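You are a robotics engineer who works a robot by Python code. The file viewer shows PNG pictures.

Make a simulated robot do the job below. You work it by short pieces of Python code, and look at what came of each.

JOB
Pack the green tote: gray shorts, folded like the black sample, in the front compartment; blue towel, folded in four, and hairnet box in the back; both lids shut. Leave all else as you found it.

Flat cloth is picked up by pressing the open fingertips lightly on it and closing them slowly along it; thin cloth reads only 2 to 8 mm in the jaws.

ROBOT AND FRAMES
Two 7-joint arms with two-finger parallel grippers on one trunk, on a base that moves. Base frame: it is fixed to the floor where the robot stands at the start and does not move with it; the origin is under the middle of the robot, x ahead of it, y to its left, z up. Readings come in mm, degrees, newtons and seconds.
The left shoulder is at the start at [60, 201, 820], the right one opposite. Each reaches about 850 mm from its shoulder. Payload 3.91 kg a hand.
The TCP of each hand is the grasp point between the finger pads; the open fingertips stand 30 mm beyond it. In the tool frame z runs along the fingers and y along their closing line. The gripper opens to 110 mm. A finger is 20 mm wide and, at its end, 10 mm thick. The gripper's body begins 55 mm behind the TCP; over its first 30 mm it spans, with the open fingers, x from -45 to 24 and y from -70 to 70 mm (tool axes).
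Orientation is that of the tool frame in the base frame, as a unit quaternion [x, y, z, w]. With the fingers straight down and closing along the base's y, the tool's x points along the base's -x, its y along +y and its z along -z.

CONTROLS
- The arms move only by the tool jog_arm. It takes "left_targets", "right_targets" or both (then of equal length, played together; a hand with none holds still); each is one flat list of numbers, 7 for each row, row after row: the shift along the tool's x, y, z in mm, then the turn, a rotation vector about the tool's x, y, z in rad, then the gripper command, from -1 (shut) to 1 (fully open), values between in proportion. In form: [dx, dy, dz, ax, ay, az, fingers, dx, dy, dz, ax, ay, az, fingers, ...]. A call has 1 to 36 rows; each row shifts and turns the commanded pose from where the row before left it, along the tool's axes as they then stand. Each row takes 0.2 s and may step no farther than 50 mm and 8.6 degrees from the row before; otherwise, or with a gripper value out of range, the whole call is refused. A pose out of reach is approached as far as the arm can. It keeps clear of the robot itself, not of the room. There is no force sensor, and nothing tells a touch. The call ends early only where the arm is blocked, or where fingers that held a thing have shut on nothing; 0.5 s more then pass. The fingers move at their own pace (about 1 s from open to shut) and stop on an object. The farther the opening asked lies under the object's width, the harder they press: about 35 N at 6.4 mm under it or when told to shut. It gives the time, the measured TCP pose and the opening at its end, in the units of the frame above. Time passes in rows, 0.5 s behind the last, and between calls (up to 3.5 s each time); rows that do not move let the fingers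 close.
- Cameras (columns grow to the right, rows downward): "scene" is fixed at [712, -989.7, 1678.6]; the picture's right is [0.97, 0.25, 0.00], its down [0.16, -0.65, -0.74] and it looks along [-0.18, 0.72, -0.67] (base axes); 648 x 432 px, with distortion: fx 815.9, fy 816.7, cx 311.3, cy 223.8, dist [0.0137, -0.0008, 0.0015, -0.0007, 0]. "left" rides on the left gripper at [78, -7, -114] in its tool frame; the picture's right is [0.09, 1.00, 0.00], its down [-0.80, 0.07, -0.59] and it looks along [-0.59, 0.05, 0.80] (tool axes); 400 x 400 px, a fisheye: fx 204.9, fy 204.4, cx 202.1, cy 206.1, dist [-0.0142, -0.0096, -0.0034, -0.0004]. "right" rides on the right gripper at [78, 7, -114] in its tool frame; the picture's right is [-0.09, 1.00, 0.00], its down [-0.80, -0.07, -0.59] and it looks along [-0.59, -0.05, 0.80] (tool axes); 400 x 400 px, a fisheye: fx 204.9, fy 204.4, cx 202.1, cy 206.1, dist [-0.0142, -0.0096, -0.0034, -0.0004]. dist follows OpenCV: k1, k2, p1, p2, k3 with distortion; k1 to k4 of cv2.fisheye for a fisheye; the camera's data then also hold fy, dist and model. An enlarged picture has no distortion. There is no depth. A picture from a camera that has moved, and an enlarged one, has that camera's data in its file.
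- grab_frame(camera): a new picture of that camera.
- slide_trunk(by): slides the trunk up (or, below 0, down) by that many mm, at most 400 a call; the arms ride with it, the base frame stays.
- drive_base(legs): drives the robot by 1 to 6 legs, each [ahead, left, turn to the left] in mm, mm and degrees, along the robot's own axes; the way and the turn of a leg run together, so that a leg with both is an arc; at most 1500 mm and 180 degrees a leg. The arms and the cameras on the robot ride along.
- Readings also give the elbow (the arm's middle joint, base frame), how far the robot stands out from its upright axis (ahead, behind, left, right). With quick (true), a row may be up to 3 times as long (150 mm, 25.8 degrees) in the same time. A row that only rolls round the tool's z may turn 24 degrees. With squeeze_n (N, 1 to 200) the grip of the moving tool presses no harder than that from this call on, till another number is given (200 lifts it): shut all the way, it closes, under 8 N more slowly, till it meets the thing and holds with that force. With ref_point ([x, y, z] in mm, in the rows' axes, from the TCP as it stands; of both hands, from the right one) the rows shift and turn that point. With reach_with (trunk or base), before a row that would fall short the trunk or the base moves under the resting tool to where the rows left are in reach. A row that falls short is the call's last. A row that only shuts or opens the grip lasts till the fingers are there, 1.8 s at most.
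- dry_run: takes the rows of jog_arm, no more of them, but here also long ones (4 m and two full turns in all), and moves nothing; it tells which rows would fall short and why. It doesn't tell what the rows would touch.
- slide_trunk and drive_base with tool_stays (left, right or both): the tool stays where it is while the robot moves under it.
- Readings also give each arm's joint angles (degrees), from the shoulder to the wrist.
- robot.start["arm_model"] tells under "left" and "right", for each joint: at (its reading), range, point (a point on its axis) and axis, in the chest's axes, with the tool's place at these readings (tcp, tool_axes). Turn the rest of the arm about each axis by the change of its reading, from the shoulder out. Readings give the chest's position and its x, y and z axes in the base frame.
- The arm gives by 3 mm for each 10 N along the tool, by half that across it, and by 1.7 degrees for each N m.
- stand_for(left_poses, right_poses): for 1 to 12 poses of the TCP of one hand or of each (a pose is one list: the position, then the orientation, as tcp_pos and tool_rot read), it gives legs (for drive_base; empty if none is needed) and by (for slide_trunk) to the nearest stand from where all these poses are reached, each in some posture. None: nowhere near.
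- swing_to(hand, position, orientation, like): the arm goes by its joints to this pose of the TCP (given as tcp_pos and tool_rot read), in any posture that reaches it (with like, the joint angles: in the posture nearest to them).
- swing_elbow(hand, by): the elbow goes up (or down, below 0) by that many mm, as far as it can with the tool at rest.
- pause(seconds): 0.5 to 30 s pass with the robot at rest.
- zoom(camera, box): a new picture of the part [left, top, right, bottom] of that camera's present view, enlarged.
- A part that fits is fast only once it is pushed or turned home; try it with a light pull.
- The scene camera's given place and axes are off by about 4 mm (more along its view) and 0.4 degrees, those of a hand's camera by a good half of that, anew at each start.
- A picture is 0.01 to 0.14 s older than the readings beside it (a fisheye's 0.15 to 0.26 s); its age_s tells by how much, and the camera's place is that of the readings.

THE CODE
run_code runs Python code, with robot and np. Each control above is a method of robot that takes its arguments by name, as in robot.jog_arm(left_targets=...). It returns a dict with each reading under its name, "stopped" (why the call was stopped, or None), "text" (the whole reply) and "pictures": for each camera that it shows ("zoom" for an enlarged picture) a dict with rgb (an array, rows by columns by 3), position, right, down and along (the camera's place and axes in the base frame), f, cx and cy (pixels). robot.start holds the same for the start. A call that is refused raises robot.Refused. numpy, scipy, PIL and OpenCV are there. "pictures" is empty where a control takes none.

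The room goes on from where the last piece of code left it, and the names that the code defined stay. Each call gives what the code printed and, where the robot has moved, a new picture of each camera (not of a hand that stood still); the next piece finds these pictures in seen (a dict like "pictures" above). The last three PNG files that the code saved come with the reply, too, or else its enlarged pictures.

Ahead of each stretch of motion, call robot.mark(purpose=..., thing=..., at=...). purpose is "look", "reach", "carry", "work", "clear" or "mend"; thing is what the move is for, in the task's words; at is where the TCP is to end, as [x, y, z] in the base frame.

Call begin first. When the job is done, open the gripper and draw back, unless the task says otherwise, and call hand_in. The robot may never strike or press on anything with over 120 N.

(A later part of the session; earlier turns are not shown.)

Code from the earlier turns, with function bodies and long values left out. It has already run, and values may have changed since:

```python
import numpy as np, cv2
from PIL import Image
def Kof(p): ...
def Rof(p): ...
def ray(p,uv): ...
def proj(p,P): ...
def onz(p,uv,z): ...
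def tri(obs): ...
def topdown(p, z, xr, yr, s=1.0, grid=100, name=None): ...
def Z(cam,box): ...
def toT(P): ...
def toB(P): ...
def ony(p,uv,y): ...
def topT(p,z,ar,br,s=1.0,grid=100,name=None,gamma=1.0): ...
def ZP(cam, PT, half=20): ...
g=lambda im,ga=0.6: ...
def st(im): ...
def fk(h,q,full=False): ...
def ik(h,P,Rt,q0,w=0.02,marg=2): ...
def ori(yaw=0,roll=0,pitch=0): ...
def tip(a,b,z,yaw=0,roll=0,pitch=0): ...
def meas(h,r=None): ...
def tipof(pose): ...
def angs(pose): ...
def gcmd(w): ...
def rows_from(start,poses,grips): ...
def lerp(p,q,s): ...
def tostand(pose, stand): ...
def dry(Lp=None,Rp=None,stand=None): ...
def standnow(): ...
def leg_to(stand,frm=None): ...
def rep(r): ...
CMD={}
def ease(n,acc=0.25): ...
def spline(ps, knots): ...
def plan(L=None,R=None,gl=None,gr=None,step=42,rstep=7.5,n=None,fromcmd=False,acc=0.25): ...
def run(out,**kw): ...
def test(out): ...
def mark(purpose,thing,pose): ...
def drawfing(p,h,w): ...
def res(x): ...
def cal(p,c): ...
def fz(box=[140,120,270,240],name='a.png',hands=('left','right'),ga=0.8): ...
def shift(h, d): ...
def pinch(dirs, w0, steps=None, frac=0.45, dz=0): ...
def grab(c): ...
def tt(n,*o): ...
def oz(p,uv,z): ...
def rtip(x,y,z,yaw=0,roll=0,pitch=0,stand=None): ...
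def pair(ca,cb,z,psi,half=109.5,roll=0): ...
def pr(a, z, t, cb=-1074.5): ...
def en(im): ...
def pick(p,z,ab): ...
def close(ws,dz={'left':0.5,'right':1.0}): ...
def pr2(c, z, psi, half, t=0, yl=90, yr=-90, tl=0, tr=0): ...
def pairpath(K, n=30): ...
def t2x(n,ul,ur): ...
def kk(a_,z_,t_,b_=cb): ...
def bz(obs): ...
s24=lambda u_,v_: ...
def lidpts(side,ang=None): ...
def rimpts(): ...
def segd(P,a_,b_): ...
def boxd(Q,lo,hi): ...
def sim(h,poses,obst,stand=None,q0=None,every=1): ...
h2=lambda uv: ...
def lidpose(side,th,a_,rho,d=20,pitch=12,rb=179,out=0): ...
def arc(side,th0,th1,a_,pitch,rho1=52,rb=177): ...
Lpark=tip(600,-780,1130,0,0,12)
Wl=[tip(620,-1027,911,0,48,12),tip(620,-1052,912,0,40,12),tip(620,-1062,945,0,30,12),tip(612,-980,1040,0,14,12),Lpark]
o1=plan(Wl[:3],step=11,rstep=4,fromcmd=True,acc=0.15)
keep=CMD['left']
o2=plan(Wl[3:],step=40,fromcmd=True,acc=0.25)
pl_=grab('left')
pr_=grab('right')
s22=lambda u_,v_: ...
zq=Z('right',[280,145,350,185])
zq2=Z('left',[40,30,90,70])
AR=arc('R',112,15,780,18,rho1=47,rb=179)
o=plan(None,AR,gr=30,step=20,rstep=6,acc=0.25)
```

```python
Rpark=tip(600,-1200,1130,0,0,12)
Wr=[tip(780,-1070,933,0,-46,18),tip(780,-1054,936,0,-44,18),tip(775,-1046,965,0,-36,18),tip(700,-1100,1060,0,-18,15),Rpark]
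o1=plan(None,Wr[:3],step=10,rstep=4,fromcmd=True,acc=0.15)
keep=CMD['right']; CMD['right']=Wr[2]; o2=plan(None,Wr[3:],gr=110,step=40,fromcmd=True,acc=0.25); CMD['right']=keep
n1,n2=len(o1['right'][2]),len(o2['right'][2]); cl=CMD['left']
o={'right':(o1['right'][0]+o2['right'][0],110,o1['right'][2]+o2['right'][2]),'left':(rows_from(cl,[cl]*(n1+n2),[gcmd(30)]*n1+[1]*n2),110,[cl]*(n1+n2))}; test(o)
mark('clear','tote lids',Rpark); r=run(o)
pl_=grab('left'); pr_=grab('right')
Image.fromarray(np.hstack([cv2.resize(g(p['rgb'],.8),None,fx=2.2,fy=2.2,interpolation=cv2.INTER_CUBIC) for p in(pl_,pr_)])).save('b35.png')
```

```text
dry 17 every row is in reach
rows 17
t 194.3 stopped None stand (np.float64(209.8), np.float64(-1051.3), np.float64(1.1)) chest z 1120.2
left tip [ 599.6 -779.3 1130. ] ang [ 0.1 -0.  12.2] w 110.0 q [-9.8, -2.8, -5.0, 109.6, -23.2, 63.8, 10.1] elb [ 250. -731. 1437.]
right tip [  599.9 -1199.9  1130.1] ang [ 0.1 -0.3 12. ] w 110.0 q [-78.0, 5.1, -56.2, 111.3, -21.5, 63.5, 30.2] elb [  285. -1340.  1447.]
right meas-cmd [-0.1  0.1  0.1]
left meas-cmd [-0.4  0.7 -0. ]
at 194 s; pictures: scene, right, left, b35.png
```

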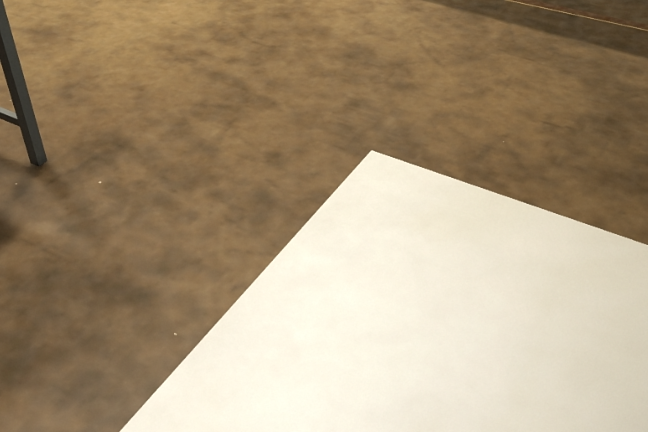

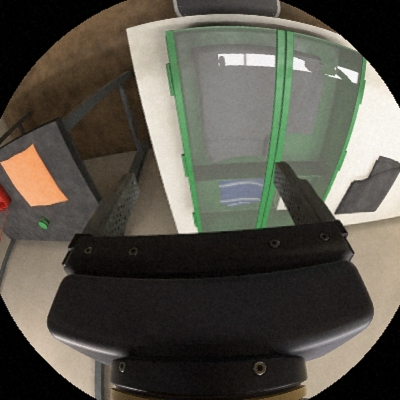

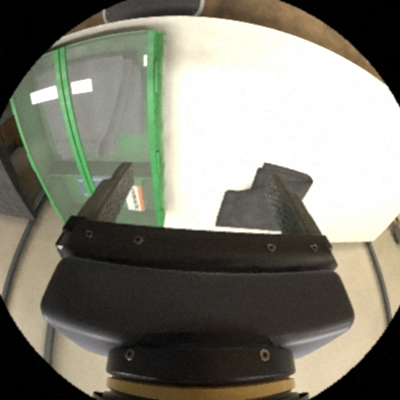

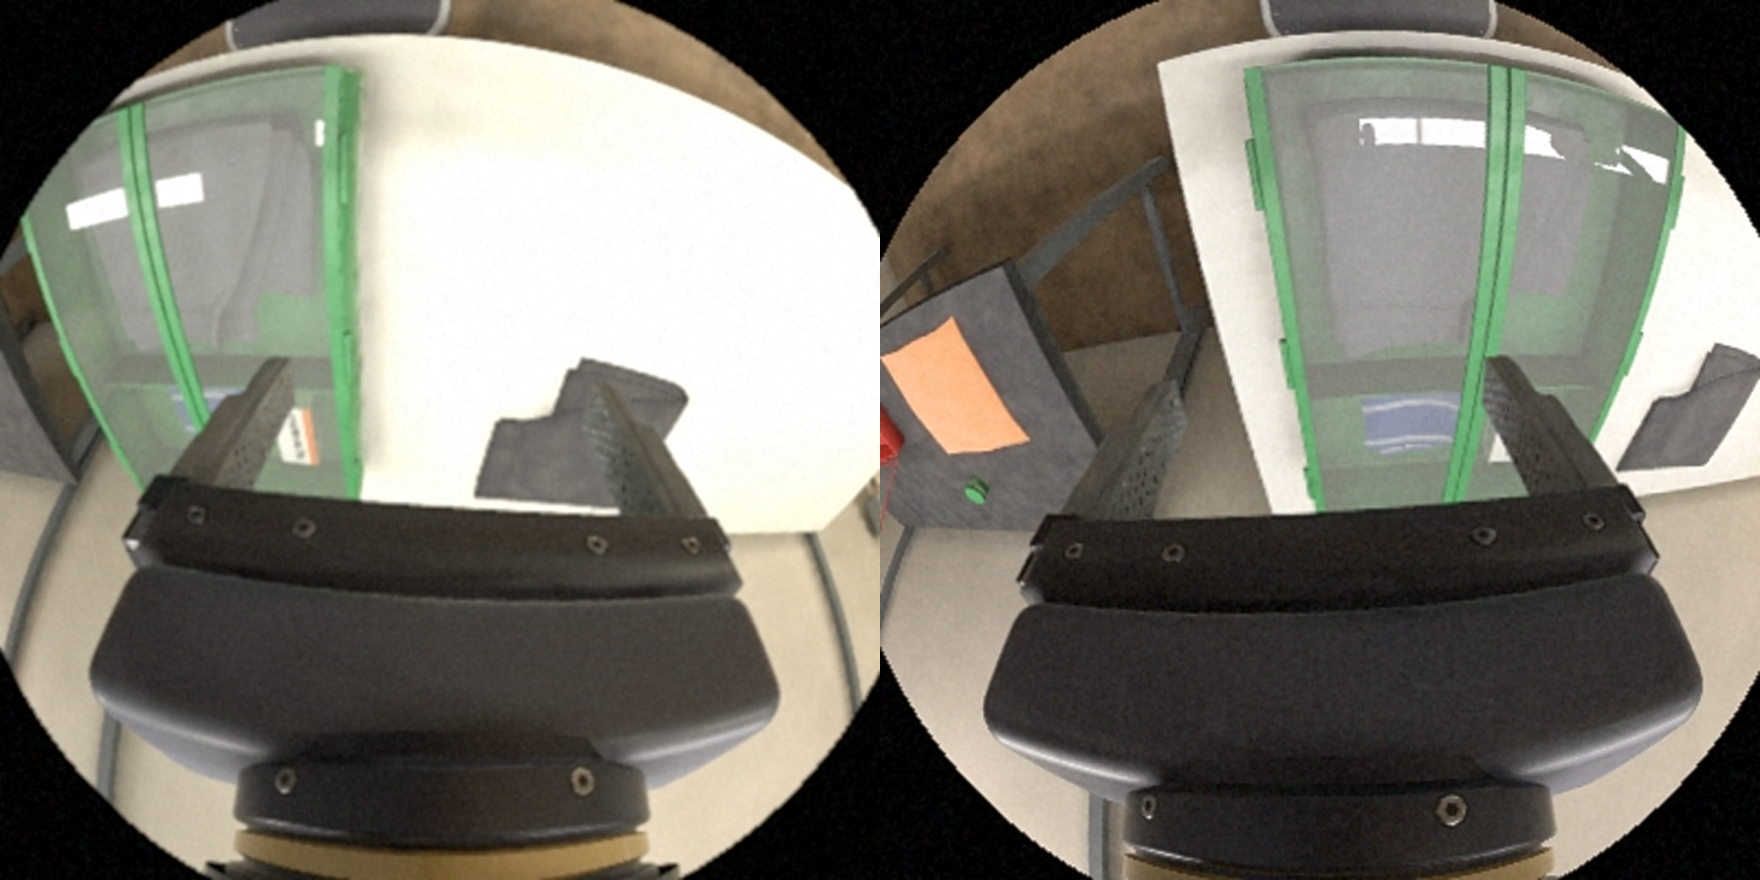

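```python
print('L bar',bz([(pl_,s22(141,150)),(pl_,s22(188,375)),(pr_,s22(1517-880,150)),(pr_,s22(1495-880,320))]))
print('R bar',bz([(pl_,s22(127,150)),(pl_,s22(177,375)),(pr_,s22(1498-880,150)),(pr_,s22(1480-880,320))]))
a=topT(pl_,807,(450,1200),(-1300,-350),0.9,grid=50); b=topT(pr_,904,(450,1200),(-1300,-350),0.9,grid=50)
Image.fromarray(np.hstack([a,b])).save('d36.png')
zq=Z('right',[255,20,310,60]); Image.fromarray(cv2.resize(g(zq['rgb'],.9),None,fx=2,fy=2,interpolation=cv2.INTER_CUBIC)).save('e36.png')
```

```text
L bar (array([-1049.5,   903.1]), array([-2.4,  2.4, -1.4,  1.5]))
R bar (array([-1065.2,   903.5]), array([-2.,  2., -1.,  1.]))
at 194 s; pictures: d36.png, e36.png
```

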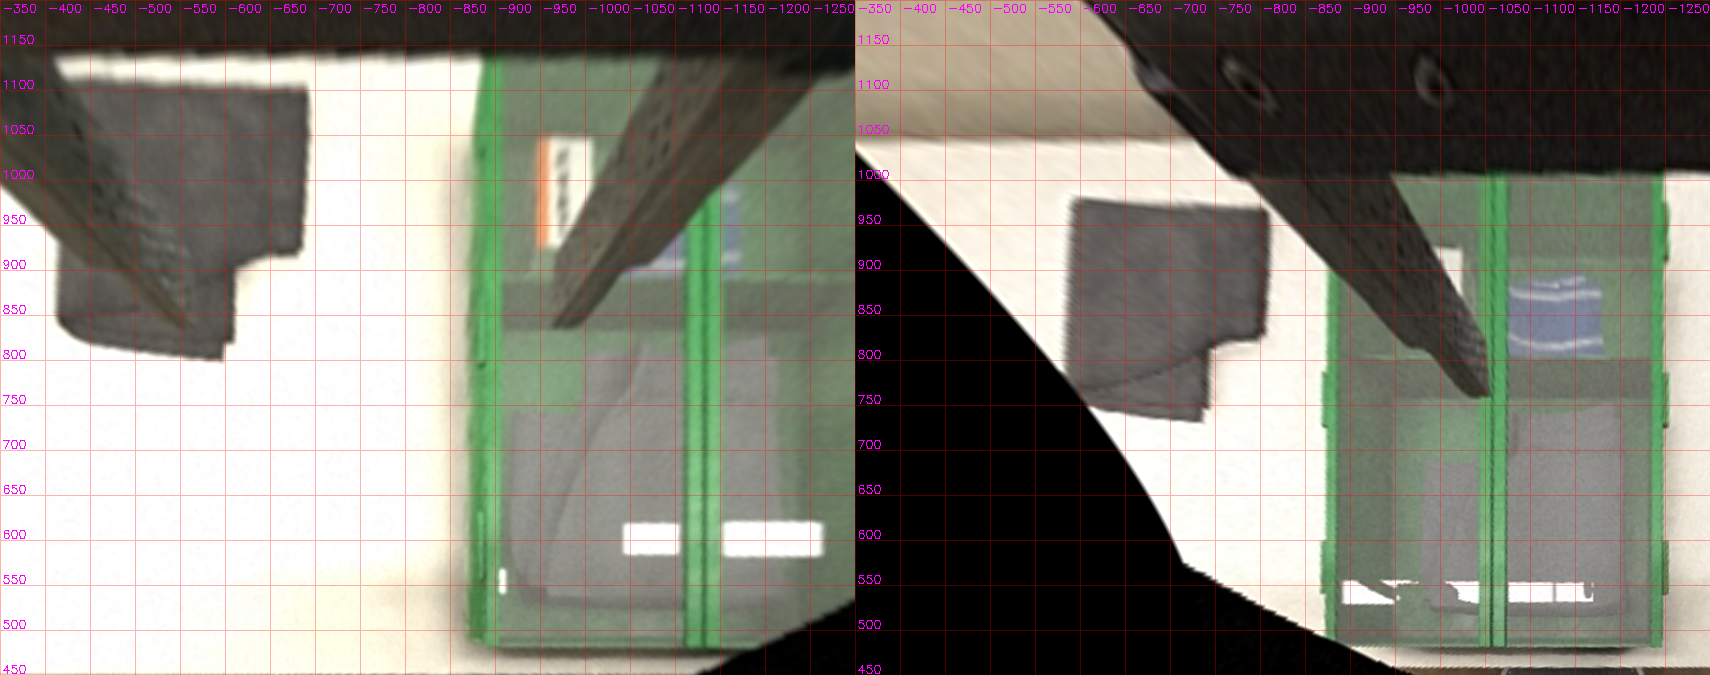

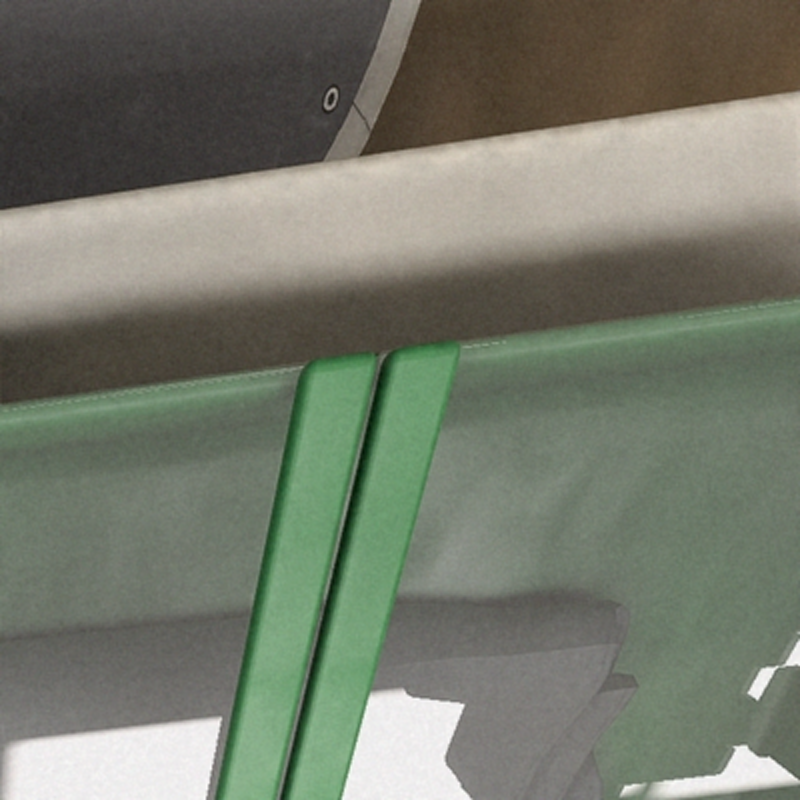

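Request:
hand_in()

```text
Handed in.
```

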